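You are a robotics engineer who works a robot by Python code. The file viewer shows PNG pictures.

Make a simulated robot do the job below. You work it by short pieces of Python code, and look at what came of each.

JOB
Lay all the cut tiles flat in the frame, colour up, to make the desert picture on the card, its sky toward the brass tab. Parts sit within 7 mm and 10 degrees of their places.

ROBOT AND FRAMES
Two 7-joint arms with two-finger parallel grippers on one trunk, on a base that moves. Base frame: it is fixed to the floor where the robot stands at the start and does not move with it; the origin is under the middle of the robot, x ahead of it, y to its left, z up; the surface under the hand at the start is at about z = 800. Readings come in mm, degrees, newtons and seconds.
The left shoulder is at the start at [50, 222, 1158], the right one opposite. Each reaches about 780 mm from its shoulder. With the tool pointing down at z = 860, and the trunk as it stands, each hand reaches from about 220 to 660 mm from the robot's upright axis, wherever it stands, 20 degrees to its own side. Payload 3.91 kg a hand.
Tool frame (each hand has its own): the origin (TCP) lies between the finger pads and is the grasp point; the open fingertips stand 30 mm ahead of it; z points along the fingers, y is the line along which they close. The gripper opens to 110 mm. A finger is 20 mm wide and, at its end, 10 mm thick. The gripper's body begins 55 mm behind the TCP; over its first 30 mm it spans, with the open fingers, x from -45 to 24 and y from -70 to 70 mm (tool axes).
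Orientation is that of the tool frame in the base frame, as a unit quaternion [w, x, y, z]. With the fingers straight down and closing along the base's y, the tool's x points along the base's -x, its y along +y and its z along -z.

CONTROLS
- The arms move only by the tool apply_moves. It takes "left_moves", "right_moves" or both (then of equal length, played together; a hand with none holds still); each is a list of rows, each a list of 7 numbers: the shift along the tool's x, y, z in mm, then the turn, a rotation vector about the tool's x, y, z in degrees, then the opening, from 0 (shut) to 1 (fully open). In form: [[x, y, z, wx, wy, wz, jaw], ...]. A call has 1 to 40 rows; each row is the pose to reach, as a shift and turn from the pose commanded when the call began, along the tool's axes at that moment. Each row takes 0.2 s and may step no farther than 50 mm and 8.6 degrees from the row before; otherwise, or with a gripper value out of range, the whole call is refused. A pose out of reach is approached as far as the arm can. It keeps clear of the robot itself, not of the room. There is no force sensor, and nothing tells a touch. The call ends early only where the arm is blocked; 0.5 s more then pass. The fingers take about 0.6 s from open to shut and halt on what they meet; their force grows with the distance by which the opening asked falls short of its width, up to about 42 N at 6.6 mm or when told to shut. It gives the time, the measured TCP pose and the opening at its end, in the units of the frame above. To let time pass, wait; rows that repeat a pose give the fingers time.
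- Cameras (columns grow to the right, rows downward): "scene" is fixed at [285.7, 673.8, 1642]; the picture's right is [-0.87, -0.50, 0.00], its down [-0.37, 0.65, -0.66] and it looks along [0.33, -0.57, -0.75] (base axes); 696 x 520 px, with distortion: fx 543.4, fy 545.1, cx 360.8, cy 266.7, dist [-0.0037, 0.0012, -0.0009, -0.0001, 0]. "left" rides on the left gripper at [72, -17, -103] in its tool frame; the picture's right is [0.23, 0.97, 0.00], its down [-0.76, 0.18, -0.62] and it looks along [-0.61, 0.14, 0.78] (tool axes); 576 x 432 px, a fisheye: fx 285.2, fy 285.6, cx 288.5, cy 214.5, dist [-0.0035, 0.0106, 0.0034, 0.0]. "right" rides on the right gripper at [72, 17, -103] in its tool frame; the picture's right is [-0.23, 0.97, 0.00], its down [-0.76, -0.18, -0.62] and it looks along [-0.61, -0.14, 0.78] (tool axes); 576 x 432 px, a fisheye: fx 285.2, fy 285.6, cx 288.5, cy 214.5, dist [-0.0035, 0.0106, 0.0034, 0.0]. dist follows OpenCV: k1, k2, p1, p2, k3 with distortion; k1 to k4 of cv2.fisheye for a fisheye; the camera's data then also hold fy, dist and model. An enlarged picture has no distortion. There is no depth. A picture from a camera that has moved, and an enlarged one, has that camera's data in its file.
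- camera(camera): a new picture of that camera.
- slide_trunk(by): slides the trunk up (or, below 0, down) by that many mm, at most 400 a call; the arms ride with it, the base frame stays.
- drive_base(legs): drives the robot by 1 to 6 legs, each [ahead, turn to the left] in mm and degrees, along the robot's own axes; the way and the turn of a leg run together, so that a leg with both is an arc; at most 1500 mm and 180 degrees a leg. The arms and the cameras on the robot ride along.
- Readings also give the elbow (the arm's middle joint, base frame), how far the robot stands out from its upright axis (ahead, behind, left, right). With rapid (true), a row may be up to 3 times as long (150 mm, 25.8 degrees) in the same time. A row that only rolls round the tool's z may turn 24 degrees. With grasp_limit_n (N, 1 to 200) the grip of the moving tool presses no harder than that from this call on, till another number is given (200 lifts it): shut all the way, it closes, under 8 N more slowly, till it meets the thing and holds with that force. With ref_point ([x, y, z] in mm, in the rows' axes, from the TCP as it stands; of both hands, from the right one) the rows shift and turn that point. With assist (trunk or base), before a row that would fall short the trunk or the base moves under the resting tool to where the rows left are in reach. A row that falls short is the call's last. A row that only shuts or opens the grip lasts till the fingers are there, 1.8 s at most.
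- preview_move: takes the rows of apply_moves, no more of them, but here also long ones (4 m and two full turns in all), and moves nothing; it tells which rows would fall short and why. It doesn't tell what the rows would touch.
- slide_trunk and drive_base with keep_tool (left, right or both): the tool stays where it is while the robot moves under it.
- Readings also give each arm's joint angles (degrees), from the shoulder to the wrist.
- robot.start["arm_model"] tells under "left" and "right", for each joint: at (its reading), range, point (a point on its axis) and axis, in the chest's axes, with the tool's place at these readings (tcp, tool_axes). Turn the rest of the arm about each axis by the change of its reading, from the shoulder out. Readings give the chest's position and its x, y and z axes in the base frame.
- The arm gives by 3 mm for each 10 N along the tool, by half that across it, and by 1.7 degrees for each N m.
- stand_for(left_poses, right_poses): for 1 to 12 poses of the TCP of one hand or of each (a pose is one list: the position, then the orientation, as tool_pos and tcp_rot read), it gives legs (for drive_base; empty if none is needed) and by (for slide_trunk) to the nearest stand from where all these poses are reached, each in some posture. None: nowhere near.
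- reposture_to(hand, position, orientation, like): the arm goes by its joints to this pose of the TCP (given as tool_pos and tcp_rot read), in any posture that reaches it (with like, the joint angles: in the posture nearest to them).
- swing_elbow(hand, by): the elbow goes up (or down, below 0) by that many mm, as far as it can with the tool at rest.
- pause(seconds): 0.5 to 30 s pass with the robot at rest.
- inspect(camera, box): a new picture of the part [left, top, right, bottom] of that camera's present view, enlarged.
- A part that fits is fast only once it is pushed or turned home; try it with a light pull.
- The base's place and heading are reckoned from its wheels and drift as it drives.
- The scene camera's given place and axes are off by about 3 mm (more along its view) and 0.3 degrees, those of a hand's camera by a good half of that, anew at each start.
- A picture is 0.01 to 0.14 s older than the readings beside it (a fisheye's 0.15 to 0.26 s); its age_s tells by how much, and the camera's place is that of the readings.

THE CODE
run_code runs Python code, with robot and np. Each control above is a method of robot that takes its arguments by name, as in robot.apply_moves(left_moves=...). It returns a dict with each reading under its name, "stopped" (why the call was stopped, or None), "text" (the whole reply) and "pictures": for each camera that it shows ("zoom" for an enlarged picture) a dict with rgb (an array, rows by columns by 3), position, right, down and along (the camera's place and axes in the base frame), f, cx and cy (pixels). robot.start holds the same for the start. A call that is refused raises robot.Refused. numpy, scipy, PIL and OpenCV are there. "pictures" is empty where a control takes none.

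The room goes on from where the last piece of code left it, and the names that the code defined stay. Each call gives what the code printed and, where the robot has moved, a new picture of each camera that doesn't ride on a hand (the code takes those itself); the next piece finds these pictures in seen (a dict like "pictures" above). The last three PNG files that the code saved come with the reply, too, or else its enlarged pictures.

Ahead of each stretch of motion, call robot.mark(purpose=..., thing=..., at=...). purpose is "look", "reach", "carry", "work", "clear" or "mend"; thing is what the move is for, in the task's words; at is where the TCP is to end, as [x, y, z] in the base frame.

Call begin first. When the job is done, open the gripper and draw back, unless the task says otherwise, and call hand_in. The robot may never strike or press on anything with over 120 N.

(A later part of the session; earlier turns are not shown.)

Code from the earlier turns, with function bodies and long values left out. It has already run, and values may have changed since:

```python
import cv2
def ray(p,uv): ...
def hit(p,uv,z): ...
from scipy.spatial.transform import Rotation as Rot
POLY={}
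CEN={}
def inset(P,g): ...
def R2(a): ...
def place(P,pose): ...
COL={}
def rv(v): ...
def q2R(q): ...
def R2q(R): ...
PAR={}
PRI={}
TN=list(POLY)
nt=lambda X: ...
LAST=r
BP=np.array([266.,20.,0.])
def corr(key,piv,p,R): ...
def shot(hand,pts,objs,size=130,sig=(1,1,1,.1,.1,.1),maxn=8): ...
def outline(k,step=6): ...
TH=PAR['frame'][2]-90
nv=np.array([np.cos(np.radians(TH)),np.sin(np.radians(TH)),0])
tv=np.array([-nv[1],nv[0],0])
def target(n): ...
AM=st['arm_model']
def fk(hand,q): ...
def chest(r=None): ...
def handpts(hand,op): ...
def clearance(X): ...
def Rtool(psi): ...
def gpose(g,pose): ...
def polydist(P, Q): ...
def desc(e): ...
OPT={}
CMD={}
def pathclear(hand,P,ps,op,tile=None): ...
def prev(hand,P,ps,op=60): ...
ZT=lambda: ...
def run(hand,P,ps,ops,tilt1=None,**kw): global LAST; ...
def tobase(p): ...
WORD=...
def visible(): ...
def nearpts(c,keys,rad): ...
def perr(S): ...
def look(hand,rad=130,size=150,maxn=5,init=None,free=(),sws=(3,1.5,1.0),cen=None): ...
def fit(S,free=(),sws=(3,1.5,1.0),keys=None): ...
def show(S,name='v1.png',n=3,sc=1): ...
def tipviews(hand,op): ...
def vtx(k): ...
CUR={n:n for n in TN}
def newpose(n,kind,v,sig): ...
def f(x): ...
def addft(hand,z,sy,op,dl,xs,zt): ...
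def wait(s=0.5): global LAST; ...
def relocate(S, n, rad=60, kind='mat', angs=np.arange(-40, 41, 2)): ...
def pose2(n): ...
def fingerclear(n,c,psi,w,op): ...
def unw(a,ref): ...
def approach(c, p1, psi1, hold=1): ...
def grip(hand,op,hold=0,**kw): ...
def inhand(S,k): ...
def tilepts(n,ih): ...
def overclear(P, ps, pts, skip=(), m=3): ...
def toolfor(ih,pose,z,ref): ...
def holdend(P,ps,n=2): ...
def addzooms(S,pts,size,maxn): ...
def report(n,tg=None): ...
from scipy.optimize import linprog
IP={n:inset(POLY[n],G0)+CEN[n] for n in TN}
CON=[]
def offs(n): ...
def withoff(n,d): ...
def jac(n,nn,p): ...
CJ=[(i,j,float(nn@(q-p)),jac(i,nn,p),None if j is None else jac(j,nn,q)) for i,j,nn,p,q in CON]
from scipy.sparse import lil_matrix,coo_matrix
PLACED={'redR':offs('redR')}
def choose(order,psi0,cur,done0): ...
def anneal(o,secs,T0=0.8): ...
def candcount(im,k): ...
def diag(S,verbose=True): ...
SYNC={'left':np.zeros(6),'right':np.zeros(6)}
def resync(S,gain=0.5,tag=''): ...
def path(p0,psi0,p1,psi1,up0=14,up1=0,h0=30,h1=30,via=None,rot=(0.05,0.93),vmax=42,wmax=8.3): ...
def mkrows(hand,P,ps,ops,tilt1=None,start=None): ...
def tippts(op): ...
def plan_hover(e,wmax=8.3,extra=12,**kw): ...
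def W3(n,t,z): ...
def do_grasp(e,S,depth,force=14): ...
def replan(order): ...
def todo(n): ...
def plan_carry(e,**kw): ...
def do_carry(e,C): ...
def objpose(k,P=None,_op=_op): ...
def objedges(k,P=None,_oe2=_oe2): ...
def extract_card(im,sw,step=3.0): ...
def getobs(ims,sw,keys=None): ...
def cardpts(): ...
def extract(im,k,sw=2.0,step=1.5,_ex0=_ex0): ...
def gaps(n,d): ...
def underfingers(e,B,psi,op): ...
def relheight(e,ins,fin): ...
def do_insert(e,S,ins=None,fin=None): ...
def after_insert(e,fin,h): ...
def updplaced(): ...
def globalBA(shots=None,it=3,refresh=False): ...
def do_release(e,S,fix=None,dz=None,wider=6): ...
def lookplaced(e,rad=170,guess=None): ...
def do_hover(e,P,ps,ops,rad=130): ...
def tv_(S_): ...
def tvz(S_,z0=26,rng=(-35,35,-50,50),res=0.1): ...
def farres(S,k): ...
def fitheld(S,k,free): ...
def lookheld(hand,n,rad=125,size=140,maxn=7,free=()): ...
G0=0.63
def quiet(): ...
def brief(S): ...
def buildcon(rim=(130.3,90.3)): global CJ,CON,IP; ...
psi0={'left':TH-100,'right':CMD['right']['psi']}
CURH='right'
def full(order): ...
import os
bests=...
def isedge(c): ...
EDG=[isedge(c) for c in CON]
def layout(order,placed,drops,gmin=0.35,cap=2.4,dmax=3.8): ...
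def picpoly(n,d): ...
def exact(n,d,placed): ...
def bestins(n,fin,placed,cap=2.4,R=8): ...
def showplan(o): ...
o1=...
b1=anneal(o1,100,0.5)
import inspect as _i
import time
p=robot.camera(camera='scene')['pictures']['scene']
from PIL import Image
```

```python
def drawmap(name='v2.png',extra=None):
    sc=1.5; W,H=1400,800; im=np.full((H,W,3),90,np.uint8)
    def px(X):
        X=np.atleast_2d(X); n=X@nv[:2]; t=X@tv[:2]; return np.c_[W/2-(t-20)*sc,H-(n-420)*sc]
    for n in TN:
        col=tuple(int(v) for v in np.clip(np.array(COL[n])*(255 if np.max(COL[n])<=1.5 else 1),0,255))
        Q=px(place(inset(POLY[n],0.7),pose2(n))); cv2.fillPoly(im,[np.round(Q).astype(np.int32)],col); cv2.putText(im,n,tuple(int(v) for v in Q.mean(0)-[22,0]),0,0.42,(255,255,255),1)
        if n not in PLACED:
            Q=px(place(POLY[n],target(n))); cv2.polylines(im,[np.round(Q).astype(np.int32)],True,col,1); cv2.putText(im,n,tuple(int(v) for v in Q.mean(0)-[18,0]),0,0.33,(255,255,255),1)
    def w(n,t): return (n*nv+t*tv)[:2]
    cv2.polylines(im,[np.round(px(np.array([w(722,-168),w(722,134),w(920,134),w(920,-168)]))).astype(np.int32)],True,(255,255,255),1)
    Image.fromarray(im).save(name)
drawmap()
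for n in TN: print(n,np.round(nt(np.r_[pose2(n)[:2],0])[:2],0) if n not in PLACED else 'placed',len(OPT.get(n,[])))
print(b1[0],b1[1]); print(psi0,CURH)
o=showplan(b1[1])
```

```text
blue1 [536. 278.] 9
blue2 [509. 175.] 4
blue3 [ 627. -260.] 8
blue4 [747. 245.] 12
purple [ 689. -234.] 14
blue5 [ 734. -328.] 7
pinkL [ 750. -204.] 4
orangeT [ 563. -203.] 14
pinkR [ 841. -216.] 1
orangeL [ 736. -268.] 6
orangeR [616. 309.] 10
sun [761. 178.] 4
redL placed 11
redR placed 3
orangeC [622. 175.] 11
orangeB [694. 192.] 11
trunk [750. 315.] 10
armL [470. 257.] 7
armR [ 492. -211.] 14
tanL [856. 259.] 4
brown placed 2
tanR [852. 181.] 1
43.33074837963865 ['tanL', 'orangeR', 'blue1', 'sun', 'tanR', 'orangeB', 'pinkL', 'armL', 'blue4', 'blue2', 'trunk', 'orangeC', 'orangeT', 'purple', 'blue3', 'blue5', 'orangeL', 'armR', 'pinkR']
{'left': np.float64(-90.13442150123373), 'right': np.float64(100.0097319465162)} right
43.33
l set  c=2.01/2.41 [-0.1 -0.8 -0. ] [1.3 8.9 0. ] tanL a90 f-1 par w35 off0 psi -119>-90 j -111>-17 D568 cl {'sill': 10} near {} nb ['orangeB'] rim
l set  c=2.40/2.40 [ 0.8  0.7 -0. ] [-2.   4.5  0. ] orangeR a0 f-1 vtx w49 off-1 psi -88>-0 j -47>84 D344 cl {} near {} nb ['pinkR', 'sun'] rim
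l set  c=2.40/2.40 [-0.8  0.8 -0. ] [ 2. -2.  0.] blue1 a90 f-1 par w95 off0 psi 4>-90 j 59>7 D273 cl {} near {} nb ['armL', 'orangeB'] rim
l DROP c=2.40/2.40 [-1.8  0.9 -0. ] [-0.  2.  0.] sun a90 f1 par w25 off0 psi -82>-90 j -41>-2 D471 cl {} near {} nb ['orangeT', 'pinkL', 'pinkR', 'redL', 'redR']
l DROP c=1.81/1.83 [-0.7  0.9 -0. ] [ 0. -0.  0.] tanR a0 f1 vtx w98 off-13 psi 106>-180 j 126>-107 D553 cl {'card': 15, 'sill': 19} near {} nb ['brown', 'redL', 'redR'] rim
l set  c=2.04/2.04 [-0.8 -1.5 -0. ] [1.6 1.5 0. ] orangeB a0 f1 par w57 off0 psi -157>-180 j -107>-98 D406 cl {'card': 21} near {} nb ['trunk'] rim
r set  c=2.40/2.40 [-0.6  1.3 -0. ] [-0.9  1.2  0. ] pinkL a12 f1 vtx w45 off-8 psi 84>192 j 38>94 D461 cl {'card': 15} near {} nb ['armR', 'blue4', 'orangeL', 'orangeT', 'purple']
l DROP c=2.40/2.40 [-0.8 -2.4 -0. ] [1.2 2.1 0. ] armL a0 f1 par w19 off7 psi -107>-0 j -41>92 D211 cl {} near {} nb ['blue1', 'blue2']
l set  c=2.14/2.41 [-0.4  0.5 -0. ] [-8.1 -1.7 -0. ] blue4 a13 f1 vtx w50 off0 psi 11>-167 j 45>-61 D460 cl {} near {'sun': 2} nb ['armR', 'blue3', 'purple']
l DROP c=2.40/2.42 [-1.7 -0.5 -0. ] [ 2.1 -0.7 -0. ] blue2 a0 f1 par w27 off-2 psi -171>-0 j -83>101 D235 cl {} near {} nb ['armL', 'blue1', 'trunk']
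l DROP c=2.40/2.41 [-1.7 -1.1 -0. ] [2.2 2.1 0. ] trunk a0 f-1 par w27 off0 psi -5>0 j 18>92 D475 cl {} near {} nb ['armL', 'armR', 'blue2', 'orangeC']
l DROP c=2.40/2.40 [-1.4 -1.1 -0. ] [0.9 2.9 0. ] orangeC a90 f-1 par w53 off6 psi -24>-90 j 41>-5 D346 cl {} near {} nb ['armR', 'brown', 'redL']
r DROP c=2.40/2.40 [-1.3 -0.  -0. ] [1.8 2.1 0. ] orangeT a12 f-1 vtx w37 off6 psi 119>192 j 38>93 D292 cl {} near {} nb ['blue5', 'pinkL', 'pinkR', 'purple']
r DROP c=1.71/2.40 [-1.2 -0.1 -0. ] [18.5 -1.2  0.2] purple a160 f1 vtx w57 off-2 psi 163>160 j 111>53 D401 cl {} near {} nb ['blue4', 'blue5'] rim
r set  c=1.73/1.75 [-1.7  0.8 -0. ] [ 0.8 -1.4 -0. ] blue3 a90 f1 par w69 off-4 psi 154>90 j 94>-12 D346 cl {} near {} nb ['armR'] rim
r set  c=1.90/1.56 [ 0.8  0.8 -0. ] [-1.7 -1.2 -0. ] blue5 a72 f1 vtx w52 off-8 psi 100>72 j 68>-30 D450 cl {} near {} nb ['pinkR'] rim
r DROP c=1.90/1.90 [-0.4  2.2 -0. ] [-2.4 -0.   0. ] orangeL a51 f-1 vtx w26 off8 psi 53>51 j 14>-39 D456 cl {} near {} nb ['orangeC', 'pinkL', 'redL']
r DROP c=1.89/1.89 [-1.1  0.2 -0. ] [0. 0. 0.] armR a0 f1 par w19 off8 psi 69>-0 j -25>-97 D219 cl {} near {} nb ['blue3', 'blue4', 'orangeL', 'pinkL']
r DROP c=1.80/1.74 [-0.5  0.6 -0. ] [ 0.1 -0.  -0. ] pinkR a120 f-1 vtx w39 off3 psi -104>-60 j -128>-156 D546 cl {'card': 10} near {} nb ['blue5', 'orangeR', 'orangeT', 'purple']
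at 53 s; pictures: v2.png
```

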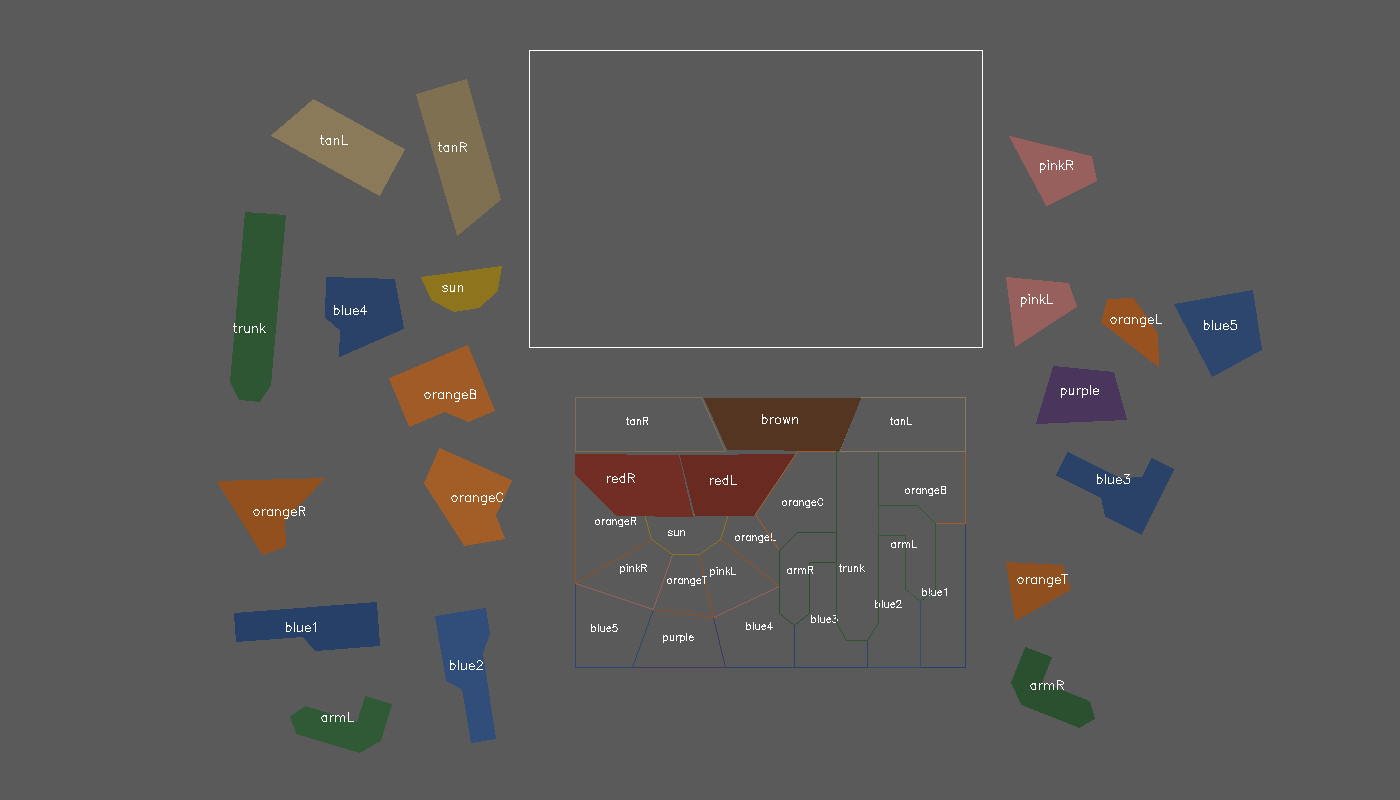

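```python
import random
LB=['orangeR','tanL','blue1','sun','tanR','orangeB','armL','blue4','blue2','trunk','orangeC']
RB=['pinkL','orangeT','purple','blue3','blue5','orangeL','armR','pinkR']
def anneal2(A,B,secs,T0=0.7,first=None):
    def fc(A,B):
        c=full(A+B)[0]
        Lb=A if 'sun' in A else B
        if Lb[0] in('tanL','tanR'): c+=1.0
        return c
    c=fc(A,B); b=(c,A,B); t0=time.time(); it=0
    while time.time()-t0<secs:
        T=T0*(1-(time.time()-t0)/secs)**2+0.03; A2,B2=A[:],B[:]; o2=A2 if random.random()<len(A)/19 else B2
        i=random.randrange(len(o2)); L_=random.choice([1,1,1,2,3]); seg=o2[i:i+L_]; del o2[i:i+L_]; j=random.randrange(len(o2)+1); o2[j:j]=seg; it+=1
        c2=fc(A2,B2)
        if c2<c or random.random()<np.exp((c-c2)/T): A,B,c=A2,B2,c2
        if c<b[0]: b=(c,A,B)
    print(it,b[0]); return b
bA=anneal2(LB,RB,40); o=showplan(bA[1]+bA[2])
bB=anneal2(RB,LB,40); o=showplan(bB[1]+bB[2])
```

```text
2183 43.654358787551374
43.65
l set  c=2.40/2.40 [ 0.8  0.7 -0. ] [-2.   4.5  0. ] orangeR a0 f-1 vtx w49 off-1 psi -88>-0 j -47>84 D344 cl {} near {} nb ['pinkR', 'sun'] rim
l set  c=2.40/2.40 [-0.8  0.8 -0. ] [ 2. -2.  0.] blue1 a90 f-1 par w95 off0 psi 4>-90 j 59>7 D273 cl {} near {} nb ['armL', 'orangeB'] rim
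l set  c=2.01/2.41 [-0.1 -0.8 -0. ] [1.3 8.9 0. ] tanL a90 f-1 par w35 off0 psi -119>-90 j -111>-17 D568 cl {'sill': 10} near {} nb ['orangeB'] rim
l DROP c=2.40/2.41 [-0.7  0.9 -0. ] [-0.6  2.1  0. ] sun a90 f1 par w25 off0 psi -82>-90 j -41>-2 D471 cl {} near {} nb ['orangeT', 'pinkL', 'pinkR', 'redL', 'redR']
l set  c=2.40/2.40 [-0.5  0.8 -0. ] [ 0. -2.  0.] blue4 a13 f-1 vtx w50 off0 psi -169>13 j -135>119 D460 cl {} near {'sun': 2} nb ['armR', 'blue3', 'purple']
l set  c=2.04/2.04 [-0.8 -1.5 -0. ] [1.6 1.5 0. ] orangeB a0 f-1 par w57 off0 psi 23>-0 j 73>82 D406 cl {'card': 21} near {} nb ['trunk'] rim
l DROP c=2.40/2.40 [-0.8 -2.4 -0. ] [1.2 2.1 0. ] armL a0 f1 par w19 off7 psi -107>-0 j -41>92 D211 cl {} near {} nb ['blue1', 'blue2']
l DROP c=1.81/1.83 [-0.7  0.9 -0. ] [ 0. -0.  0.] tanR a0 f1 vtx w98 off-13 psi 106>-180 j 126>-107 D553 cl {'card': 15, 'sill': 19} near {} nb ['brown', 'redL', 'redR'] rim
l DROP c=2.40/2.42 [-1.7 -0.5 -0. ] [ 2.1 -0.7 -0. ] blue2 a0 f1 par w27 off-2 psi -171>-0 j -83>101 D235 cl {} near {} nb ['armL', 'blue1', 'trunk']
l DROP c=2.40/2.41 [-1.7 -1.1 -0. ] [2.2 2.1 0. ] trunk a0 f-1 par w27 off0 psi -5>0 j 18>92 D475 cl {} near {} nb ['armL', 'armR', 'blue2', 'orangeC']
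l DROP c=2.40/2.40 [-1.5 -1.1 -0. ] [1.  2.9 0. ] orangeC a90 f-1 par w53 off6 psi -24>-90 j 41>-5 D346 cl {} near {} nb ['armR', 'brown', 'redL']
r set  c=2.40/2.41 [-1.7 -0.  -0. ] [ 2.   2.1 -0. ] orangeT a12 f-1 vtx w37 off6 psi 119>192 j 38>93 D292 cl {} near {} nb ['blue5', 'pinkL', 'pinkR', 'purple']
r DROP c=1.74/2.40 [-1.2 -0.1 -0. ] [16.1 -1.1 -0. ] purple a160 f1 vtx w57 off-2 psi 163>160 j 111>53 D401 cl {} near {} nb ['blue4', 'blue5'] rim
r set  c=1.73/1.76 [-1.7  0.8 -0. ] [ 0.7 -1.4  0. ] blue3 a90 f1 par w69 off-4 psi 154>90 j 94>-12 D346 cl {} near {} nb ['armR'] rim
r DROP c=1.90/2.40 [-1.1  1.5 -0. ] [-12.3  -8.2   0. ] pinkL a12 f1 vtx w45 off-8 psi 84>192 j 38>94 D461 cl {'card': 15} near {} nb ['armR', 'blue4', 'orangeL', 'orangeT', 'purple']
r set  c=1.90/1.56 [ 0.8  0.8 -0. ] [-1.7 -1.2 -0. ] blue5 a72 f1 vtx w52 off-8 psi 100>72 j 68>-30 D450 cl {} near {} nb ['pinkR'] rim
r DROP c=1.90/1.88 [-0.5  2.2 -0. ] [-2.4 -0.1  0.1] orangeL a51 f-1 vtx w26 off8 psi 53>51 j 14>-39 D456 cl {} near {} nb ['orangeC', 'pinkL', 'redL']
r DROP c=1.86/1.84 [-1.1  0.2 -0. ] [-0. -0.  0.] armR a0 f1 par w19 off8 psi 69>-0 j -25>-97 D219 cl {} near {} nb ['blue3', 'blue4', 'orangeL', 'pinkL']
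r DROP c=1.57/1.57 [ 0.1  0.7 -0. ] [0. 0. 0.] pinkR a120 f-1 vtx w39 off3 psi -104>-60 j -128>-156 D546 cl {'card': 10} near {} nb ['blue5', 'orangeR', 'orangeT', 'purple']
2050 68.2341881554513
68.23
r set  c=2.40/2.40 [-0.4  0.8 -0. ] [ 0. -2.  0.] purple a160 f1 vtx w57 off-2 psi 163>160 j 111>53 D401 cl {} near {} nb ['blue4', 'blue5'] rim
r set  c=2.40/2.40 [-0.2  0.2 -0. ] [-0.2 -1.4 -0. ] blue3 a90 f1 par w69 off0 psi 154>90 j 95>-11 D349 cl {} near {} nb ['armR', 'trunk'] rim
r set  c=2.40/2.40 [ 0.8  0.8 -0. ] [-2.  -5.8  0. ] blue5 a72 f1 vtx w52 off-9 psi 100>72 j 68>-30 D449 cl {} near {} nb ['orangeR', 'pinkR'] rim
r DROP c=2.40/2.41 [-0.7  0.4  0.4] [ 1.9 -1.3  0. ] armR a0 f1 par w19 off8 psi 69>-0 j -25>-97 D219 cl {} near {} nb ['blue3', 'blue4', 'orangeL', 'pinkL']
r DROP c=2.40/2.40 [-0.6  2.2 -0. ] [ 0.2 -2.2 -0. ] pinkR a120 f-1 vtx w39 off3 psi -104>-60 j -128>-156 D546 cl {'card': 10} near {} nb ['blue5', 'orangeR', 'orangeT', 'purple']
r DROP c=2.40/2.44 [-0.   1.1 -0. ] [-2.6 -1.1  0. ] orangeT a82 f-1 vtx w39 off-3 psi 9>82 j -71>-16 D287 cl {} near {} nb ['pinkL', 'purple', 'sun']
r DROP c=2.40/2.40 [-0.8  0.6 -0. ] [ 1.3  2.1 -0. ] orangeL a51 f-1 vtx w26 off8 psi 53>51 j 14>-39 D456 cl {} near {} nb ['orangeC', 'pinkL', 'redL']
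r DROP c=2.40/1.73 [-0.9 -0.5 -0. ] [ 0.1  1.7 -0. ] pinkL a12 f1 vtx w45 off-8 psi 84>192 j 38>94 D461 cl {'card': 15} near {} nb ['armR', 'blue4', 'orangeL', 'orangeT', 'purple']
l DROP c=0.89/0.89 [ 0.2  1.4 -0. ] [ 0.9 -0.  -0. ] sun a90 f1 par w25 off0 psi -82>-90 j -41>-2 D471 cl {} near {} nb ['orangeT', 'pinkL', 'pinkR', 'redL', 'redR']
l set  c=2.01/2.41 [-0.1 -0.8 -0. ] [1.3 8.9 0. ] tanL a90 f-1 par w35 off0 psi -119>-90 j -111>-17 D568 cl {'sill': 10} near {} nb ['orangeB'] rim
l DROP c=1.25/1.02 [-0.1  2.4 -0. ] [ 0.3 -0.5  0. ] orangeR a0 f-1 vtx w49 off-1 psi -88>-0 j -47>84 D344 cl {} near {} nb ['pinkR', 'sun'] rim
l set  c=2.40/2.40 [-0.8  0.8 -0. ] [ 2. -2.  0.] blue1 a90 f-1 par w95 off0 psi 4>-90 j 59>7 D273 cl {} near {} nb ['armL', 'orangeB'] rim
l DROP c=1.45/1.43 [-0.2  0.  -0. ] [-0.4  0.   0.1] orangeC a90 f-1 par w53 off6 psi -24>-90 j 41>-5 D346 cl {} near {} nb ['armR', 'brown', 'redL']
l set  c=2.04/2.04 [-0.8 -0.9 -0. ] [ 1.7  0.9 -0. ] orangeB a0 f1 par w57 off0 psi -157>-180 j -107>-98 D406 cl {'card': 21} near {} nb ['trunk'] rim
l DROP c=2.40/2.40 [-0.9 -0.8 -0. ] [ 1.3  1.  -0. ] armL a0 f1 par w19 off7 psi -107>-0 j -41>92 D211 cl {} near {} nb ['blue1', 'blue2']
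l DROP c=1.45/1.45 [ 0.3 -0.4  0.4] [-1.1  0.3 -0. ] trunk a0 f-1 par w27 off0 psi -5>0 j 18>92 D475 cl {} near {} nb ['armL', 'armR', 'blue2', 'orangeC']
l DROP c=1.25/1.25 [-0.2 -0.1 -0. ] [0. 0. 0.] blue4 a13 f1 vtx w50 off0 psi 11>-167 j 45>-61 D460 cl {} near {'sun': 2} nb ['armR', 'blue3', 'purple']
l DROP c=1.57/1.57 [-0.5 -0.4 -0. ] [0. 0. 0.] blue2 a0 f1 par w27 off-2 psi -171>-0 j -83>101 D235 cl {} near {} nb ['armL', 'blue1', 'trunk']
l DROP c=1.81/1.83 [-0.7  0.9 -0. ] [ 0. -0.  0.] tanR a0 f1 vtx w98 off-13 psi 106>-180 j 126>-107 D553 cl {'card': 15, 'sill': 19} near {} nb ['brown', 'redL', 'redR'] rim
at 53 s; pictures: none, as the robot has not moved
```

```python
PL0={k:v.copy() for k,v in PLACED.items()}
PLp=dict(PL0); PLp.update(tanR=np.array([0.,-0.4,0]),redR=np.array([.69,-0.9,0]),redL=np.array([.63,-0.9,0]))
def full2(order):
    t,out=choose(order,dict(psi0,left=TH+0),'left',PL0); o2=[q for q in order if q!='tanR']; L=layout(o2,PLp,{e['n'] for e,d in out if d})
    if L is None: return 1e3,out,None
    pen=0 if order.index('tanR')<order.index('sun')<order.index('orangeR') else 5
    if order[0] in('tanL','tanR'): pen+=1
    return t+2.5*L[1]+pen,out,L[0]
_full=full; full=full2
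bC=anneal2(['blue1','tanR','sun','tanL','orangeR','orangeB','armL','blue4','blue2','trunk','orangeC'],bA[2],70)
full=_full
c,out,L=full2(bC[1]+bC[2]); pl=dict(PLp)
for e,dr in out:
    if e['n']=='tanR': print('tanR'); continue
    v=L[e['n']]; d,cx,cp_=bestins(e['n'],v[0],pl); pl[e['n']]=v[0]
    print(e['hand'][0],'DROP' if dr else 'set ','c=%.2f/%.2f'%(v[2],cx),v[0].round(1),(d-v[0]).round(1),desc(e))
for n in ['blue1','orangeB','orangeR','pinkR','blue4']:
    for e in OPT[n]: print('   s=%.2f'%e['s'],desc(e))
```

```text
3935 34.3820410748624
l set  c=2.40/2.40 [-0.8  0.8 -0. ] [ 2. -2.  0.] blue1 a90 f-1 par w95 off0 psi 4>-90 j 59>7 D273 cl {} near {} nb ['armL', 'orangeB'] rim
tanR
l set  c=2.01/2.41 [-0.1 -0.8 -0. ] [1.3 8.9 0. ] tanL a90 f-1 par w35 off0 psi -119>-90 j -111>-17 D568 cl {'sill': 10} near {} nb ['orangeB'] rim
l DROP c=2.40/2.40 [-0.5 -1.8 -0. ] [-0.   2.1  0. ] sun a90 f1 par w25 off0 psi -82>-90 j -41>-2 D471 cl {} near {} nb ['orangeT', 'pinkL', 'pinkR', 'redL', 'redR']
l set  c=2.04/2.04 [-0.8 -1.5 -0. ] [1.6 1.5 0. ] orangeB a0 f1 par w57 off0 psi -157>-180 j -107>-98 D406 cl {'card': 21} near {} nb ['trunk'] rim
l DROP c=2.40/2.40 [-0.5 -1.  -0. ] [-0.7  5.6  0. ] orangeR a120 f1 vtx w62 off0 psi -149>-60 j -107>21 D353 cl {} near {} nb ['pinkR', 'redR'] rim
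l DROP c=2.40/2.40 [-0.8 -2.4 -0. ] [1.2 2.1 0. ] armL a0 f1 par w19 off7 psi -107>-0 j -41>92 D211 cl {} near {} nb ['blue1', 'blue2']
l set  c=2.40/2.40 [-0.4  0.8 -0. ] [ 0. -2.  0.] blue4 a13 f1 vtx w50 off0 psi 11>-167 j 45>-61 D460 cl {} near {'sun': 2} nb ['armR', 'blue3', 'purple']
l DROP c=2.40/2.42 [-1.7 -0.5 -0. ] [ 2.1 -0.7 -0. ] blue2 a0 f1 par w27 off-2 psi -171>-0 j -83>101 D235 cl {} near {} nb ['armL', 'blue1', 'trunk']
l DROP c=2.40/2.41 [-1.7 -1.1 -0. ] [2.2 2.1 0. ] trunk a0 f-1 par w27 off0 psi -5>0 j 18>92 D475 cl {} near {} nb ['armL', 'armR', 'blue2', 'orangeC']
l DROP c=2.40/2.41 [-0.6 -0.6 -0. ] [ 0.2  1.6 -0. ] orangeC a90 f-1 par w53 off6 psi -24>-90 j 41>-5 D346 cl {} near {} nb ['armR', 'brown', 'redL']
r set  c=1.73/1.76 [-1.7  0.6 -0. ] [ 0.7 -1.2 -0. ] blue3 a90 f1 par w69 off-4 psi 154>90 j 94>-12 D346 cl {} near {} nb ['armR'] rim
r set  c=2.40/2.40 [-1.3  0.8 -0. ] [ 2.6 -2.1 -0. ] purple a90 f-1 vtx w37 off14 psi 92>90 j 39>-15 D407 cl {} near {'blue3': 3} nb ['blue5', 'orangeT', 'pinkR'] rim
r set  c=2.36/2.10 [ 0.2  0.8 -0. ] [-1.3 -1.7 -0. ] blue5 a72 f1 vtx w52 off-8 psi 100>72 j 68>-30 D450 cl {} near {} nb ['pinkR'] rim
r DROP c=2.40/2.12 [-0.4 -1.6 -0. ] [-0.2  2.6 -0. ] orangeL a51 f-1 vtx w26 off8 psi 53>51 j 14>-39 D456 cl {} near {} nb ['orangeC', 'pinkL', 'redL']
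r DROP c=1.90/1.90 [-1.1 -0.  -0. ] [0. 0. 0.] armR a0 f1 par w19 off8 psi 69>-0 j -25>-97 D219 cl {} near {} nb ['blue3', 'blue4', 'orangeL', 'pinkL']
r DROP c=2.40/2.40 [-0. -0. -0.] [-1.1  0.   0. ] pinkR a120 f-1 vtx w39 off3 psi -104>-60 j -128>-156 D546 cl {'card': 10} near {} nb ['blue5', 'orangeR', 'orangeT', 'purple']
r DROP c=2.40/2.42 [ 0.8 -0.4 -0. ] [-2.3 -0.2 -0. ] orangeT a82 f-1 vtx w39 off-3 psi 9>82 j -71>-16 D287 cl {} near {} nb ['pinkL', 'purple', 'sun']
r DROP c=2.33/2.33 [-0.3 -0.3 -0. ] [0. 0. 0.] pinkL a12 f1 vtx w45 off-8 psi 84>192 j 38>94 D461 cl {'card': 15} near {} nb ['armR', 'blue4', 'orangeL', 'orangeT', 'purple']
   s=1.00 blue1 a90 f-1 par w95 off0 psi 4>-90 j 59>7 D273 cl {} near {} nb ['armL', 'orangeB'] rim
   s=0.93 blue1 a0 f1 par w29 off-2 psi -86>-180 j -29>-81 D269 cl {} near {} nb ['armL', 'blue2'] rim
   s=0.90 blue1 a90 f-1 par w95 off4 psi 4>-90 j 58>7 D276 cl {} near {} nb ['orangeB'] rim
   s=0.85 blue1 a0 f-1 par w29 off-2 psi 94>-0 j 151>99 D269 cl {} near {} nb ['armL', 'blue2'] rim
   s=0.78 blue1 a0 f1 par w29 off-9 psi -86>-180 j -27>-80 D268 cl {} near {} nb ['blue2'] rim
   s=0.68 blue1 a0 f-1 par w29 off-9 psi 94>0 j 153>100 D268 cl {} near {} nb ['blue2'] rim
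   s=0.55 blue1 a90 f-1 par w95 off-7 psi 4>-90 j 60>7 D267 cl {} near {} nb ['armL', 'blue2', 'orangeB'] rim
   s=0.53 blue1 a0 f1 par w19 off19 psi -86>-180 j -35>-86 D279 cl {} near {} nb ['armL'] rim
   s=0.53 blue1 a0 f-1 par w19 off19 psi 94>0 j 145>94 D279 cl {} near {} nb ['armL'] rim
   s=1.00 orangeB a0 f1 par w57 off0 psi -157>-180 j -107>-98 D406 cl {'card': 21} near {} nb ['trunk'] rim
   s=1.00 orangeB a0 f-1 par w57 off0 psi 23>-0 j 73>82 D406 cl {'card': 21} near {} nb ['trunk'] rim
   s=0.88 orangeB a0 f1 par w57 off-5 psi -157>-180 j -106>-97 D402 cl {'card': 21} near {} nb ['armL', 'trunk'] rim
   s=0.88 orangeB a0 f-1 par w57 off-5 psi 23>-0 j 74>83 D402 cl {'card': 21} near {} nb ['armL', 'trunk'] rim
   s=0.75 orangeB a90 f-1 par w47 off10 psi -67>-90 j -15>-8 D409 cl {} near {} nb ['armL', 'blue1', 'tanL']
   s=0.72 orangeB a0 f1 par w57 off11 psi -157>-180 j -109>-101 D416 cl {'card': 21} near {} nb ['tanL', 'trunk'] rim
   s=0.72 orangeB a0 f-1 par w57 off11 psi 23>-0 j 71>79 D416 cl {'card': 21} near {} nb ['tanL', 'trunk'] rim
   s=0.62 orangeB a90 f-1 par w35 off-15 psi -67>-90 j -18>-9 D404 cl {} near {} nb ['armL', 'tanL']
   s=0.55 orangeB a90 f-1 par w47 off18 psi -67>-90 j -15>-9 D412 cl {} near {} nb ['blue1', 'tanL'] rim
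   s=0.47 orangeB a90 f-1 par w35 off-21 psi -67>-90 j -19>-8 D402 cl {} near {} nb ['armL', 'tanL', 'trunk']
   s=0.40 orangeB a90 f-1 par w47 off4 psi -67>-90 j -16>-8 D406 cl {} near {'orangeC': 3} nb ['armL', 'blue1', 'tanL']
   s=0.83 orangeR a120 f1 vtx w62 off0 psi -149>-60 j -107>21 D353 cl {} near {} nb ['pinkR', 'redR'] rim
   s=0.81 orangeR a0 f1 vtx w49 off-1 psi 92>-180 j 133>-96 D344 cl {} near {} nb ['pinkR', 'sun'] rim
   s=0.81 orangeR a0 f-1 vtx w49 off-1 psi -88>-0 j -47>84 D344 cl {} near {} nb ['pinkR', 'sun'] rim
   s=0.80 orangeR a120 f1 vtx w62 off-2 psi -149>-60 j -106>21 D351 cl {} near {} nb ['pinkR', 'redR', 'tanR'] rim
   s=0.65 orangeR a120 f-1 vtx w62 off0 psi 31>-240 j 73>-159 D353 cl {} near {} nb ['pinkR', 'redR'] rim
   s=0.62 orangeR a120 f-1 vtx w62 off-2 psi 31>-240 j 74>-159 D351 cl {} near {} nb ['pinkR', 'redR', 'tanR'] rim
   s=0.56 orangeR a0 f1 vtx w49 off-9 psi 92>-180 j 131>-94 D347 cl {} near {} nb ['orangeT', 'pinkR', 'sun'] rim
   s=0.56 orangeR a0 f-1 vtx w49 off-9 psi -88>0 j -49>86 D347 cl {} near {} nb ['orangeT', 'pinkR', 'sun'] rim
   s=0.35 orangeR a0 f1 vtx w49 off2 psi 92>-180 j 133>-96 D343 cl {} near {} nb ['pinkR', 'redR', 'sun'] rim
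   s=0.35 orangeR a0 f-1 vtx w49 off2 psi -88>0 j -47>84 D343 cl {} near {} nb ['pinkR', 'redR', 'sun'] rim
   s=0.46 pinkR a120 f-1 vtx w39 off3 psi -104>-60 j -128>-156 D546 cl {'card': 10} near {} nb ['blue5', 'orangeR', 'orangeT', 'purple']
   s=0.85 blue4 a13 f1 vtx w50 off0 psi 11>-167 j 45>-61 D460 cl {} near {'sun': 2} nb ['armR', 'blue3', 'purple']
   s=0.85 blue4 a13 f-1 vtx w50 off0 psi -169>13 j -135>119 D460 cl {} near {'sun': 2} nb ['armR', 'blue3', 'purple']
   s=0.60 blue4 a115 f1 vtx w51 off10 psi -66>-245 j -34>-138 D461 cl {} near {} nb ['blue3', 'pinkL'] rim
   s=0.58 blue4 a115 f-1 vtx w51 off10 psi 114>-65 j 146>42 D461 cl {} near {} nb ['blue3', 'pinkL'] rim
   s=0.57 blue4 a90 f1 vtx w52 off-11 psi 88>-90 j 121>15 D457 cl {} near {} nb ['armR', 'orangeL', 'pinkL'] rim
   s=0.55 blue4 a115 f1 vtx w51 off12 psi -66>-245 j -34>-138 D460 cl {} near {} nb ['blue3', 'orangeL', 'pinkL'] rim
   s=0.54 blue4 a115 f-1 vtx w51 off12 psi 114>-65 j 146>42 D460 cl {} near {} nb ['blue3', 'orangeL', 'pinkL'] rim
   s=0.47 blue4 a90 f1 vtx w52 off-15 psi 88>-90 j 121>15 D457 cl {} near {} nb ['armR', 'blue3', 'orangeL', 'pinkL'] rim
   s=0.38 blue4 a115 f1 vtx w51 off17 psi -66>-245 j -34>-139 D459 cl {} near {} nb ['armR', 'blue3', 'orangeL', 'pinkL'] rim
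   s=0.38 blue4 a115 f-1 vtx w51 off17 psi 114>-65 j 146>41 D459 cl {} near {} nb ['armR', 'blue3', 'orangeL', 'pinkL'] rim
   s=0.33 blue4 a90 f-1 vtx w52 off-11 psi -92>-270 j -59>-165 D457 cl {} near {} nb ['armR', 'orangeL', 'pinkL'] rim
   s=0.23 blue4 a90 f-1 vtx w52 off-15 psi -92>-270 j -59>-165 D457 cl {} near {} nb ['armR', 'blue3', 'orangeL', 'pinkL'] rim
at 53 s; pictures: none, as the robot has not moved
```

```python
RB2=['blue3','purple','blue5','orangeL','armR','pinkR','orangeT','pinkL']
for A in (['orangeB','tanR','tanL','sun','orangeR','blue1','armL','blue4','blue2','trunk','orangeC'],
          ['blue1','tanR','orangeB','tanL','sun','orangeR','armL','blue4','blue2','trunk','orangeC'],
          ['tanR','orangeB','tanL','sun','orangeR','blue1','armL','blue4','blue2','trunk','orangeC'],
          ['tanR','tanL','sun','orangeR','blue1','orangeB','armL','blue4','blue2','trunk','orangeC'],
          ['blue1','tanL','tanR','orangeB','sun','orangeR','armL','blue4','blue2','trunk','orangeC']):
    c,out,L=full2(A+RB2); pl=dict(PLp); s=''
    for e,dr in out:
        if e['n']=='tanR': s+=' tanR'; continue
        v=L[e['n']]; d,cx,cp_=bestins(e['n'],v[0],pl,R=4); pl[e['n']]=v[0]
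        s+=' %s%s(%.0f>%.0f %.1f)'%(e['n'],'*' if dr else '',e['psi']-TH,e['psi2']-TH,cx)
    print(round(c,1),s)
print(AM['left']['range'])
print(SYNC)
```

```text
51.0  orangeB(23>-0 2.4) tanR tanL*(-119>-90 0.8) sun*(-82>-90 2.4) orangeR*(-88>-0 2.4) blue1(-86>-180 1.6) armL*(-107>-0 2.4) blue4(11>-167 2.4) blue2*(-171>-0 2.1) trunk*(-5>0 2.4) orangeC*(-24>-90 2.4) blue3(154>90 1.8) purple(92>90 2.4) blue5(100>72 2.1) orangeL*(53>51 2.1) armR*(69>-0 1.9) pinkR*(-104>-60 2.4) orangeT*(9>82 2.4) pinkL*(84>192 2.3)
48.0  blue1(4>-90 2.4) tanR orangeB(-157>-180 2.4) tanL*(-119>-90 0.9) sun*(-82>-90 2.4) orangeR*(-88>-0 2.4) armL*(-107>-0 2.4) blue4(11>-167 2.4) blue2*(-171>-0 1.8) trunk*(-5>0 2.4) orangeC*(-24>-90 2.4) blue3(154>90 1.8) purple(92>90 2.4) blue5(100>72 2.1) orangeL*(53>51 2.1) armR*(69>-0 1.9) pinkR*(-104>-60 2.4) orangeT*(9>82 2.4) pinkL*(84>192 2.3)
52.0  tanR orangeB(-157>-180 2.4) tanL*(-119>-90 0.8) sun*(-82>-90 2.4) orangeR*(-88>-0 2.4) blue1(-86>-180 1.6) armL*(-107>-0 2.4) blue4(11>-167 2.4) blue2*(-171>-0 2.1) trunk*(-5>0 2.4) orangeC*(-24>-90 2.4) blue3(154>90 1.8) purple(92>90 2.4) blue5(100>72 2.1) orangeL*(53>51 2.1) armR*(69>-0 1.9) pinkR*(-104>-60 2.4) orangeT*(9>82 2.4) pinkL*(84>192 2.3)
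35.2  tanR tanL(-119>-90 2.4) sun*(-82>-90 2.4) orangeR*(-88>-0 2.4) blue1(4>-90 2.4) orangeB(-157>-180 2.0) armL*(-107>-0 2.4) blue4(11>-167 2.4) blue2*(-171>-0 2.4) trunk*(-5>0 2.4) orangeC*(-24>-90 2.4) blue3(154>90 1.8) purple(92>90 2.4) blue5(100>72 2.1) orangeL*(53>51 2.1) armR*(69>-0 1.9) pinkR*(-104>-60 2.4) orangeT*(9>82 2.4) pinkL*(84>192 2.3)
34.5  blue1(4>-90 2.4) tanL(-119>-90 2.4) tanR orangeB(-157>-180 2.0) sun*(-82>-90 2.4) orangeR*(-88>-0 2.4) armL*(-107>-0 2.4) blue4(11>-167 2.4) blue2*(-171>-0 2.4) trunk*(-5>0 2.4) orangeC*(-24>-90 2.4) blue3(154>90 1.8) purple(92>90 2.4) blue5(100>72 2.1) orangeL*(53>51 2.1) armR*(69>-0 1.9) pinkR*(-104>-60 2.4) orangeT*(9>82 2.4) pinkL*(84>192 2.3)
[[-66.0, 170.0], [-23.0, 147.0], [-147.0, 147.0], [2.0, 144.0], [-164.0, 164.0], [-115.0, 115.0], [-172.0, 172.0]]
{'left': array([0., 0., 0., 0., 0., 0.]), 'right': array([ 0.01592903, -0.39201776, -1.11073793, -0.30189142, -0.08447266,
       -0.02651089])}
at 53 s; pictures: none, as the robot has not moved
```

```python
ORDER=['blue1','tanL','orangeB','tanR','sun','orangeR','armL','blue4','blue2','trunk','orangeC']+RB2
c,PLAN,L=full2(ORDER); EP={e['n']:e for e,d in PLAN}; DROP={e['n']:d for e,d in PLAN}
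EP['orangeB']=OPT['orangeB'][1]
for q in ORDER: print(desc(EP[q]),DROP[q])
ps_=robot.camera(camera='scene')['pictures']['scene']
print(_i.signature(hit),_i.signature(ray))
for u in [(635/2,165/2),(850/2,195/2),(597/2,200/2),(1010/2,292/2)]:
    try: print(u,np.round(nt(hit(ps_,np.array(u),890))))
    except Exception as ex: print(ex)
c=CMD['right']; Pk=W3(565,-350,955)
P,ps=path(c['p'],c['psi'],Pk,TH+150,up0=14,h0=45,h1=np.array([0,0,0.])+ (tv*40))
print(len(P),pathclear('right',P,ps,60),overclear(P[2:],ps[2:],tippts(60)),prev('right',P,ps)['text'])
print(np.round([nt(p) for p in P]))
```

```text
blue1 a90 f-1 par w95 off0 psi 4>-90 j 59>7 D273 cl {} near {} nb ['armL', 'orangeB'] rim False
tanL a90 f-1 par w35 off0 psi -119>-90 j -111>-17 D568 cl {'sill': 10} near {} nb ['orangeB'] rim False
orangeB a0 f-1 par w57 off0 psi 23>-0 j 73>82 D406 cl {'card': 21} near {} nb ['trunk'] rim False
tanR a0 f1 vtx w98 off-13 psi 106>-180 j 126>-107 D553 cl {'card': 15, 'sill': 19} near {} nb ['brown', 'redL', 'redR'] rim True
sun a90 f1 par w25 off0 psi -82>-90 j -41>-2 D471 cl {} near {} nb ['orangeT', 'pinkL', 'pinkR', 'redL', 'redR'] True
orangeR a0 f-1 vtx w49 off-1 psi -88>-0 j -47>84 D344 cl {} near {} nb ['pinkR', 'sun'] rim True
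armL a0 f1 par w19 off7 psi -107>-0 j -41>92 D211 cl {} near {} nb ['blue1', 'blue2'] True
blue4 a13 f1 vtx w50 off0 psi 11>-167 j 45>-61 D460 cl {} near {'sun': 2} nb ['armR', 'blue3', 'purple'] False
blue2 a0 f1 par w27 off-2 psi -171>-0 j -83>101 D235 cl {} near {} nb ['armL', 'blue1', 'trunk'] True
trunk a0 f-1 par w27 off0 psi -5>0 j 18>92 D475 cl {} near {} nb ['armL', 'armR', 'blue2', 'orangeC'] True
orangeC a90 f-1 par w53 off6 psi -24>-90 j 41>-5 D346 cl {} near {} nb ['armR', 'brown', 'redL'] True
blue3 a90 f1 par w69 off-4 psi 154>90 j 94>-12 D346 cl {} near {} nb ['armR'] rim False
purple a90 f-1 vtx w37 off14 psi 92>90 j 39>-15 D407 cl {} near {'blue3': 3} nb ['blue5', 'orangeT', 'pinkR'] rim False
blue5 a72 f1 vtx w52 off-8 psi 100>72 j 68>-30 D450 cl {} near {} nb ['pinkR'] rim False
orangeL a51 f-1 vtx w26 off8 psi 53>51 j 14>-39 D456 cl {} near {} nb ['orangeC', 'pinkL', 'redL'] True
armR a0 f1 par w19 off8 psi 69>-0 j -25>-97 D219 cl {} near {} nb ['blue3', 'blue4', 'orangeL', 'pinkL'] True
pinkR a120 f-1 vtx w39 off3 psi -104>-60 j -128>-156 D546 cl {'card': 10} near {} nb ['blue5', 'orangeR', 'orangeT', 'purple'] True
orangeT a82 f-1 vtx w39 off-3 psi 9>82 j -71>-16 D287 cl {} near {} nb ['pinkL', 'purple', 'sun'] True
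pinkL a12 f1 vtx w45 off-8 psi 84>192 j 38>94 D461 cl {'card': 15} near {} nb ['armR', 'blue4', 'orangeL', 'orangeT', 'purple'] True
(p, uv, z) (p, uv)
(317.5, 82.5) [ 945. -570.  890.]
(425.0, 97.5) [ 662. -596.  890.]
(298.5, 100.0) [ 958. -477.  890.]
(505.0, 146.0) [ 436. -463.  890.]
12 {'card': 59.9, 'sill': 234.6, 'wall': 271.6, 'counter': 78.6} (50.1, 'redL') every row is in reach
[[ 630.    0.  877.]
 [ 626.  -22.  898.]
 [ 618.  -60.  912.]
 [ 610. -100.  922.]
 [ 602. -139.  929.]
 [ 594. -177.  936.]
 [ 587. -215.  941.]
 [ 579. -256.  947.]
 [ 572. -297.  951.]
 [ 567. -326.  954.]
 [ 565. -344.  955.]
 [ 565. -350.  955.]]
at 53 s; pictures: scene
```

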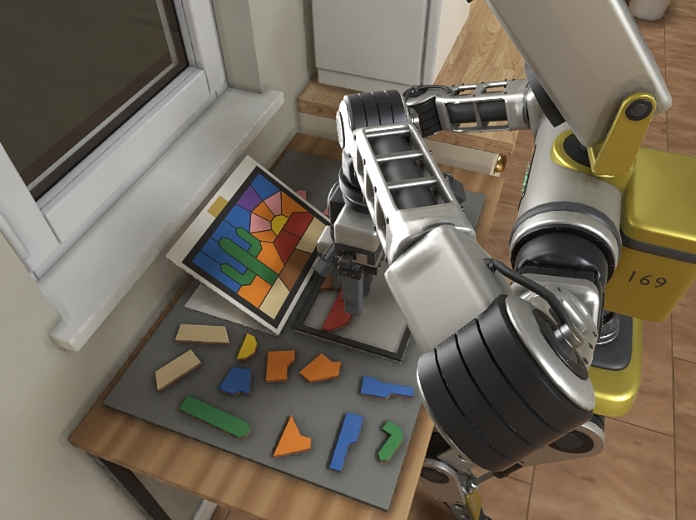

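```python
robot.mark(purpose='clear',thing=WORD['redL'],at=tobase(P[-1]))
ops=np.interp(np.arange(len(P)),[2,len(P)-2],[CMD['right']['op'],81])
r=run('right',P,ps,ops,[0,0,0]); print(r['right_elbow'],np.round(nt(np.array(r['right_elbow']))))
# simulate the left arm's change of posture
from scipy.optimize import least_squares as lsq
cp,cR=chest()
def fkw(hand,q):
    p,R,pts=fk(hand,q); return cp+cR@p,cR@R,[cp+cR@x for x in pts]
def ik(hand,p,R,q0,w=0.05):
    rg=np.array(AM[hand]['range'])
    f=lambda q:np.r_[fkw(hand,q)[0]-p,3*np.degrees(Rot.from_matrix(fkw(hand,q)[1]@R.T).as_rotvec()),w*(q-q0)]
    s=lsq(f,np.clip(q0,rg[:,0]+1,rg[:,1]-1),bounds=(rg[:,0],rg[:,1])); return s.x,np.linalg.norm(s.fun[:3])
q0=np.array(LAST['left_joint angles']); e=EP['blue1']; a,psi=gpose(e,pose2('blue1')); psi=unw(psi,e['psi'])
for z in(930,1000):
  for like in([65,45,-80,100,-105,85,59],[30,60,-60,115,-100,85,59]):
    q1,er=ik('left',np.r_[a,z],Rtool(psi),np.array(like,float)); print(z,q1.round(0),round(er,1))
    for s in np.linspace(0,1,7):
        p,R,pts=fkw('left',q0+(q1-q0)*s); print('   ',np.round(nt(p)),np.round(nt(pts[3])),'tilt %.0f'%np.degrees(np.arccos(-R[2,2])),{k:int(v) for k,v in clearance(handpts('left',110)@R.T+p).items()})
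```

```text
run right 12 rows t=55.3 stop=None read-cmd [ 0.4 -0.4 -2. ] [0.26 0.19 0.15] op 81.0 j [73.5, 87.6, -76.6, 132.4, -92.3, 88.1, -105.2] chest z 1158.3
["right joints allow a turn about the tool's z of: [270.0, -60.0]"]
[435.1, -472.6, 1153.2] [ 348. -540. 1153.]
930 [ 67.  88. -77. 140. -98.  85.  57.] 0.0
    [ 533.  189. 1148.] [ 369.  427. 1345.] tilt 0 {'card': 349, 'sill': 393, 'wall': 368, 'counter': 627}
    [ 545.  252. 1127.] [ 330.  451. 1320.] tilt 3 {'card': 312, 'sill': 336, 'wall': 353, 'counter': 688}
    [ 545.  298. 1094.] [ 303.  471. 1284.] tilt 4 {'card': 304, 'sill': 313, 'wall': 338, 'counter': 716}
    [ 540.  320. 1051.] [ 292.  486. 1243.] tilt 3 {'card': 307, 'sill': 310, 'wall': 343, 'counter': 732}
    [ 538.  320. 1005.] [ 297.  495. 1203.] tilt 3 {'card': 299, 'sill': 304, 'wall': 324, 'counter': 727}
    [537. 304. 964.] [ 316.  498. 1171.] tilt 2 {'card': 250, 'sill': 283, 'wall': 315, 'counter': 696}
code75:18: RuntimeWarning: invalid value encountered in arccos
  p,R,pts=fkw('left',q0+(q1-q0)*s); print('   ',np.round(nt(p)),np.round(nt(pts[3])),'tilt %.0f'%np.degrees(np.arccos(-R[2,2])),{k:int(v) for k,v in clearance(handpts('left',110)@R.T+p).items()})
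    [536. 282. 930.] [ 345.  497. 1150.] tilt nan {'card': 207, 'sill': 284, 'wall': 320, 'counter': 672}
930 [ 40.  87. -49. 140. -98.  86.  56.] 0.0
    [ 533.  189. 1148.] [ 369.  427. 1345.] tilt 0 {'card': 349, 'sill': 393, 'wall': 368, 'counter': 627}
    [ 546.  243. 1124.] [ 342.  450. 1319.] tilt 2 {'card': 307, 'sill': 336, 'wall': 354, 'counter': 677}
    [ 549.  284. 1092.] [ 322.  470. 1286.] tilt 3 {'card': 293, 'sill': 309, 'wall': 334, 'counter': 700}
    [ 546.  308. 1051.] [ 312.  485. 1249.] tilt 2 {'card': 294, 'sill': 304, 'wall': 337, 'counter': 716}
    [ 542.  314. 1008.] [ 313.  494. 1211.] tilt 1 {'card': 297, 'sill': 301, 'wall': 320, 'counter': 724}
    [539. 304. 966.] [ 324.  498. 1174.] tilt 0 {'card': 251, 'sill': 281, 'wall': 312, 'counter': 697}
    [536. 282. 930.] [ 344.  497. 1143.] tilt nan {'card': 207, 'sill': 284, 'wall': 320, 'counter': 672}
1000 [ 77.  88. -68. 140. -84.  96.  57.] 0.0
    [ 533.  189. 1148.] [ 369.  427. 1345.] tilt 0 {'card': 349, 'sill': 393, 'wall': 368, 'counter': 627}
    [ 537.  248. 1137.] [ 325.  450. 1321.] tilt 3 {'card': 324, 'sill': 348, 'wall': 362, 'counter': 687}
    [ 532.  290. 1115.] [ 296.  470. 1284.] tilt 3 {'card': 323, 'sill': 331, 'wall': 351, 'counter': 719}
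    [ 527.  310. 1084.] [ 284.  485. 1242.] tilt 4 {'card': 327, 'sill': 329, 'wall': 356, 'counter': 737}
    [ 527.  311. 1051.] [ 291.  494. 1203.] tilt 4 {'card': 326, 'sill': 333, 'wall': 336, 'counter': 727}
    [ 530.  298. 1022.] [ 314.  498. 1174.] tilt 3 {'card': 287, 'sill': 306, 'wall': 321, 'counter': 699}
    [ 536.  282. 1000.] [ 346.  497. 1158.] tilt nan {'card': 244, 'sill': 298, 'wall': 320, 'counter': 679}
1000 [ 49.  87. -40. 140. -84.  98.  57.] 0.0
    [ 533.  189. 1148.] [ 369.  427. 1345.] tilt 0 {'card': 349, 'sill': 393, 'wall': 368, 'counter': 627}
    [ 538.  239. 1135.] [ 337.  450. 1320.] tilt 2 {'card': 320, 'sill': 348, 'wall': 363, 'counter': 677}
    [ 536.  277. 1114.] [ 315.  470. 1287.] tilt 3 {'card': 313, 'sill': 327, 'wall': 347, 'counter': 705}
    [ 532.  299. 1085.] [ 305.  484. 1249.] tilt 2 {'card': 317, 'sill': 324, 'wall': 351, 'counter': 722}
    [ 531.  305. 1054.] [ 307.  494. 1212.] tilt 2 {'card': 322, 'sill': 330, 'wall': 333, 'counter': 724}
    [ 532.  298. 1025.] [ 322.  498. 1177.] tilt 1 {'card': 287, 'sill': 305, 'wall': 319, 'counter': 700}
    [ 536.  282. 1000.] [ 347.  497. 1150.] tilt nan {'card': 244, 'sill': 298, 'wall': 320, 'counter': 679}
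at 55 s; pictures: scene
```

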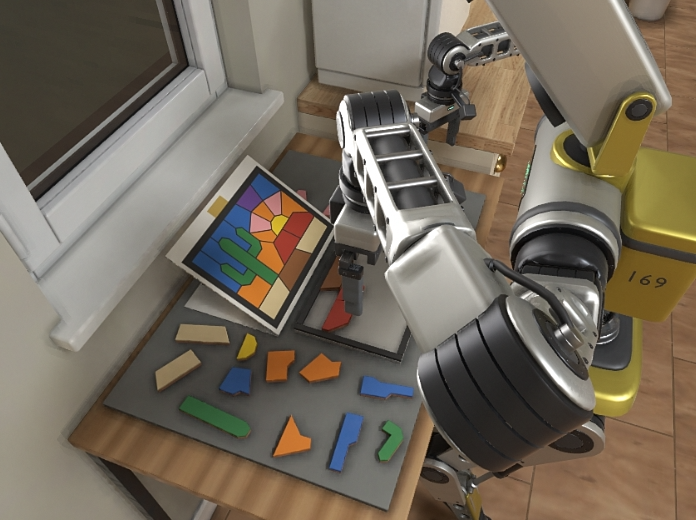

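```python
def frombase_R(R):
    s=PAR['base1']; return rv(s[3:]).T@R
A=np.r_[a,906.]; Rg=Rtool(psi)
q1,er=ik('left',A,Rg,np.array([65,45,-80,100,-105,85,59.])); print(q1.round(0),er)
robot.mark(purpose='reach',thing=WORD['blue1'],at=tobase(np.r_[a,ZT()+26]))
r=robot.reposture_to(hand='left',position=tobase(A),orientation=[float(x) for x in R2q(frombase_R(Rg))],like=[float(x) for x in q1]); LAST=r
print(r['text'])
pm,Rm=corr('base1',BP,np.array(r['left_tool_pos']),q2R(r['left_tcp_rot'])); print(pm-A,np.degrees(Rot.from_matrix(Rm@Rg.T).as_rotvec()))
CMD['left']=dict(p=A.copy(),R=Rg,psi=float(psi),op=110.)
```

```text
[  64.   87.  -80.  139. -103.   81.   57.] 0.04071591537318355
t: 59.5
left_tool_pos: [481.6, 367.7, 904.7]
left_tcp_rot: [0.0, 0.993, 0.122, -0.002]
left_opening: 110.2
left_joint angles: [54.2, 86.2, -70.2, 138.2, -103.3, 81.3, 56.7]
left_elbow: [262.4, 546.8, 1143.8]
right_tool_pos: [618.0, -250.7, 953.0]
right_tcp_rot: [-0.001, 0.176, 0.984, 0.002]
right_opening: 81.0
right_joint angles: [65.8, 87.3, -69.5, 132.3, -93.0, 88.0, -105.0]
right_elbow: [439.5, -473.9, 1153.9]
trunk travel left (down, up): [-400.0, 82.0]
robot x, y, heading: [266.7, 20.7, 9.9]
stands out: [372.0, 293.0, 581.0, 582.0]
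chest position: [266.9, 23.3, 1162.3]
chest axes: [[0.9854, 0.1702, 0.0], [-0.1702, 0.9854, 0.0], [0.0, 0.0, 1.0]]
[-0.47408396 -0.4662408  -1.31105405] [-0.03157217  0.22779301  0.09668552]
at 59 s; pictures: scene
```

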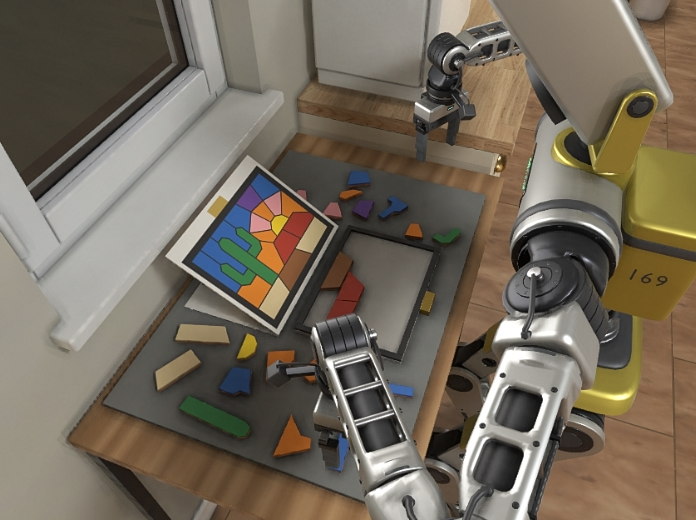

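```python
def lookhover(e,rad=130):
    hand=e['hand'];n=e['n']; k=CUR[n]; PRI[k]=(PAR[k].copy(),np.array([1.,1,1]))
    c=CMD[hand]; keys=[q for q in visible() if q=='frame' or np.linalg.norm(objpose(q)[0][:2]-c['p'][:2])<rad+90]
    S=shot(hand,outline(k,4),keys,size=140,maxn=2,sig=(1.5,1.5,1.5,.15,.15,.15)); S['cmd']=dict(c); addzooms(S,nearpts(c['p'],keys,rad),150,3); addzooms(S,cardpts(),150,1)
    fit(S,[k]); S['diag']=diag(S); print('tile change',(PAR[k]-PRI[k][0]).round(2)); S['ok']=S['diag'].get(n,0)>0.7 and min(S['diag'].values())>0.55; return S
def do_hover(e,P,ps,ops,rad=130):
    robot.mark(purpose='reach',thing=WORD[e['n']],at=tobase(P[-1]-[0,0,16]))
    run(e['hand'],P,ps,ops,[0,0,0]); wait(0.5); return lookhover(e,rad)
def do_carry(e,C):
    assert C['ok']; hand=e['hand'];n=e['n']
    robot.mark(purpose='carry',thing=WORD[n],at=tobase(C['P'][-1]-[0,0,9 if DROP[n] else 13.5]))
    run(hand,C['P'],C['ps'],0,C['tl']); wait(0.5); return lookcarry(e)
def lookcarry(e):
    hand=e['hand'];n=e['n']; fr=[CUR[q] for q in PLACED]
    for k in fr: PRI[k]=(PAR[k].copy(),np.array([.15,.15,.15]))
    S=lookheld(hand,n,rad=170,maxn=8,free=fr); diag(S); report(n); updplaced(); return S
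e=EP['blue1']; S=lookhover(e,170); print(S['ok']); show(S,sc=0.8)
```

```text
n 1006 med|r| 0.092 frac>0.5 0.00
sh26 true-read [ 0.76  0.81  0.12  0.06 -0.   -0.25] true-cmd [1.08 0.31 0.93] [-0.    0.33 -0.13] sd [0.07 0.06 0.06 0.04 0.03 0.01]
  seen ['orangeC', 'orangeR', 'blue1', 'armL']  
tile change [ 0.04  0.06 -0.02]
True
at 59 s; pictures: v1.png
```

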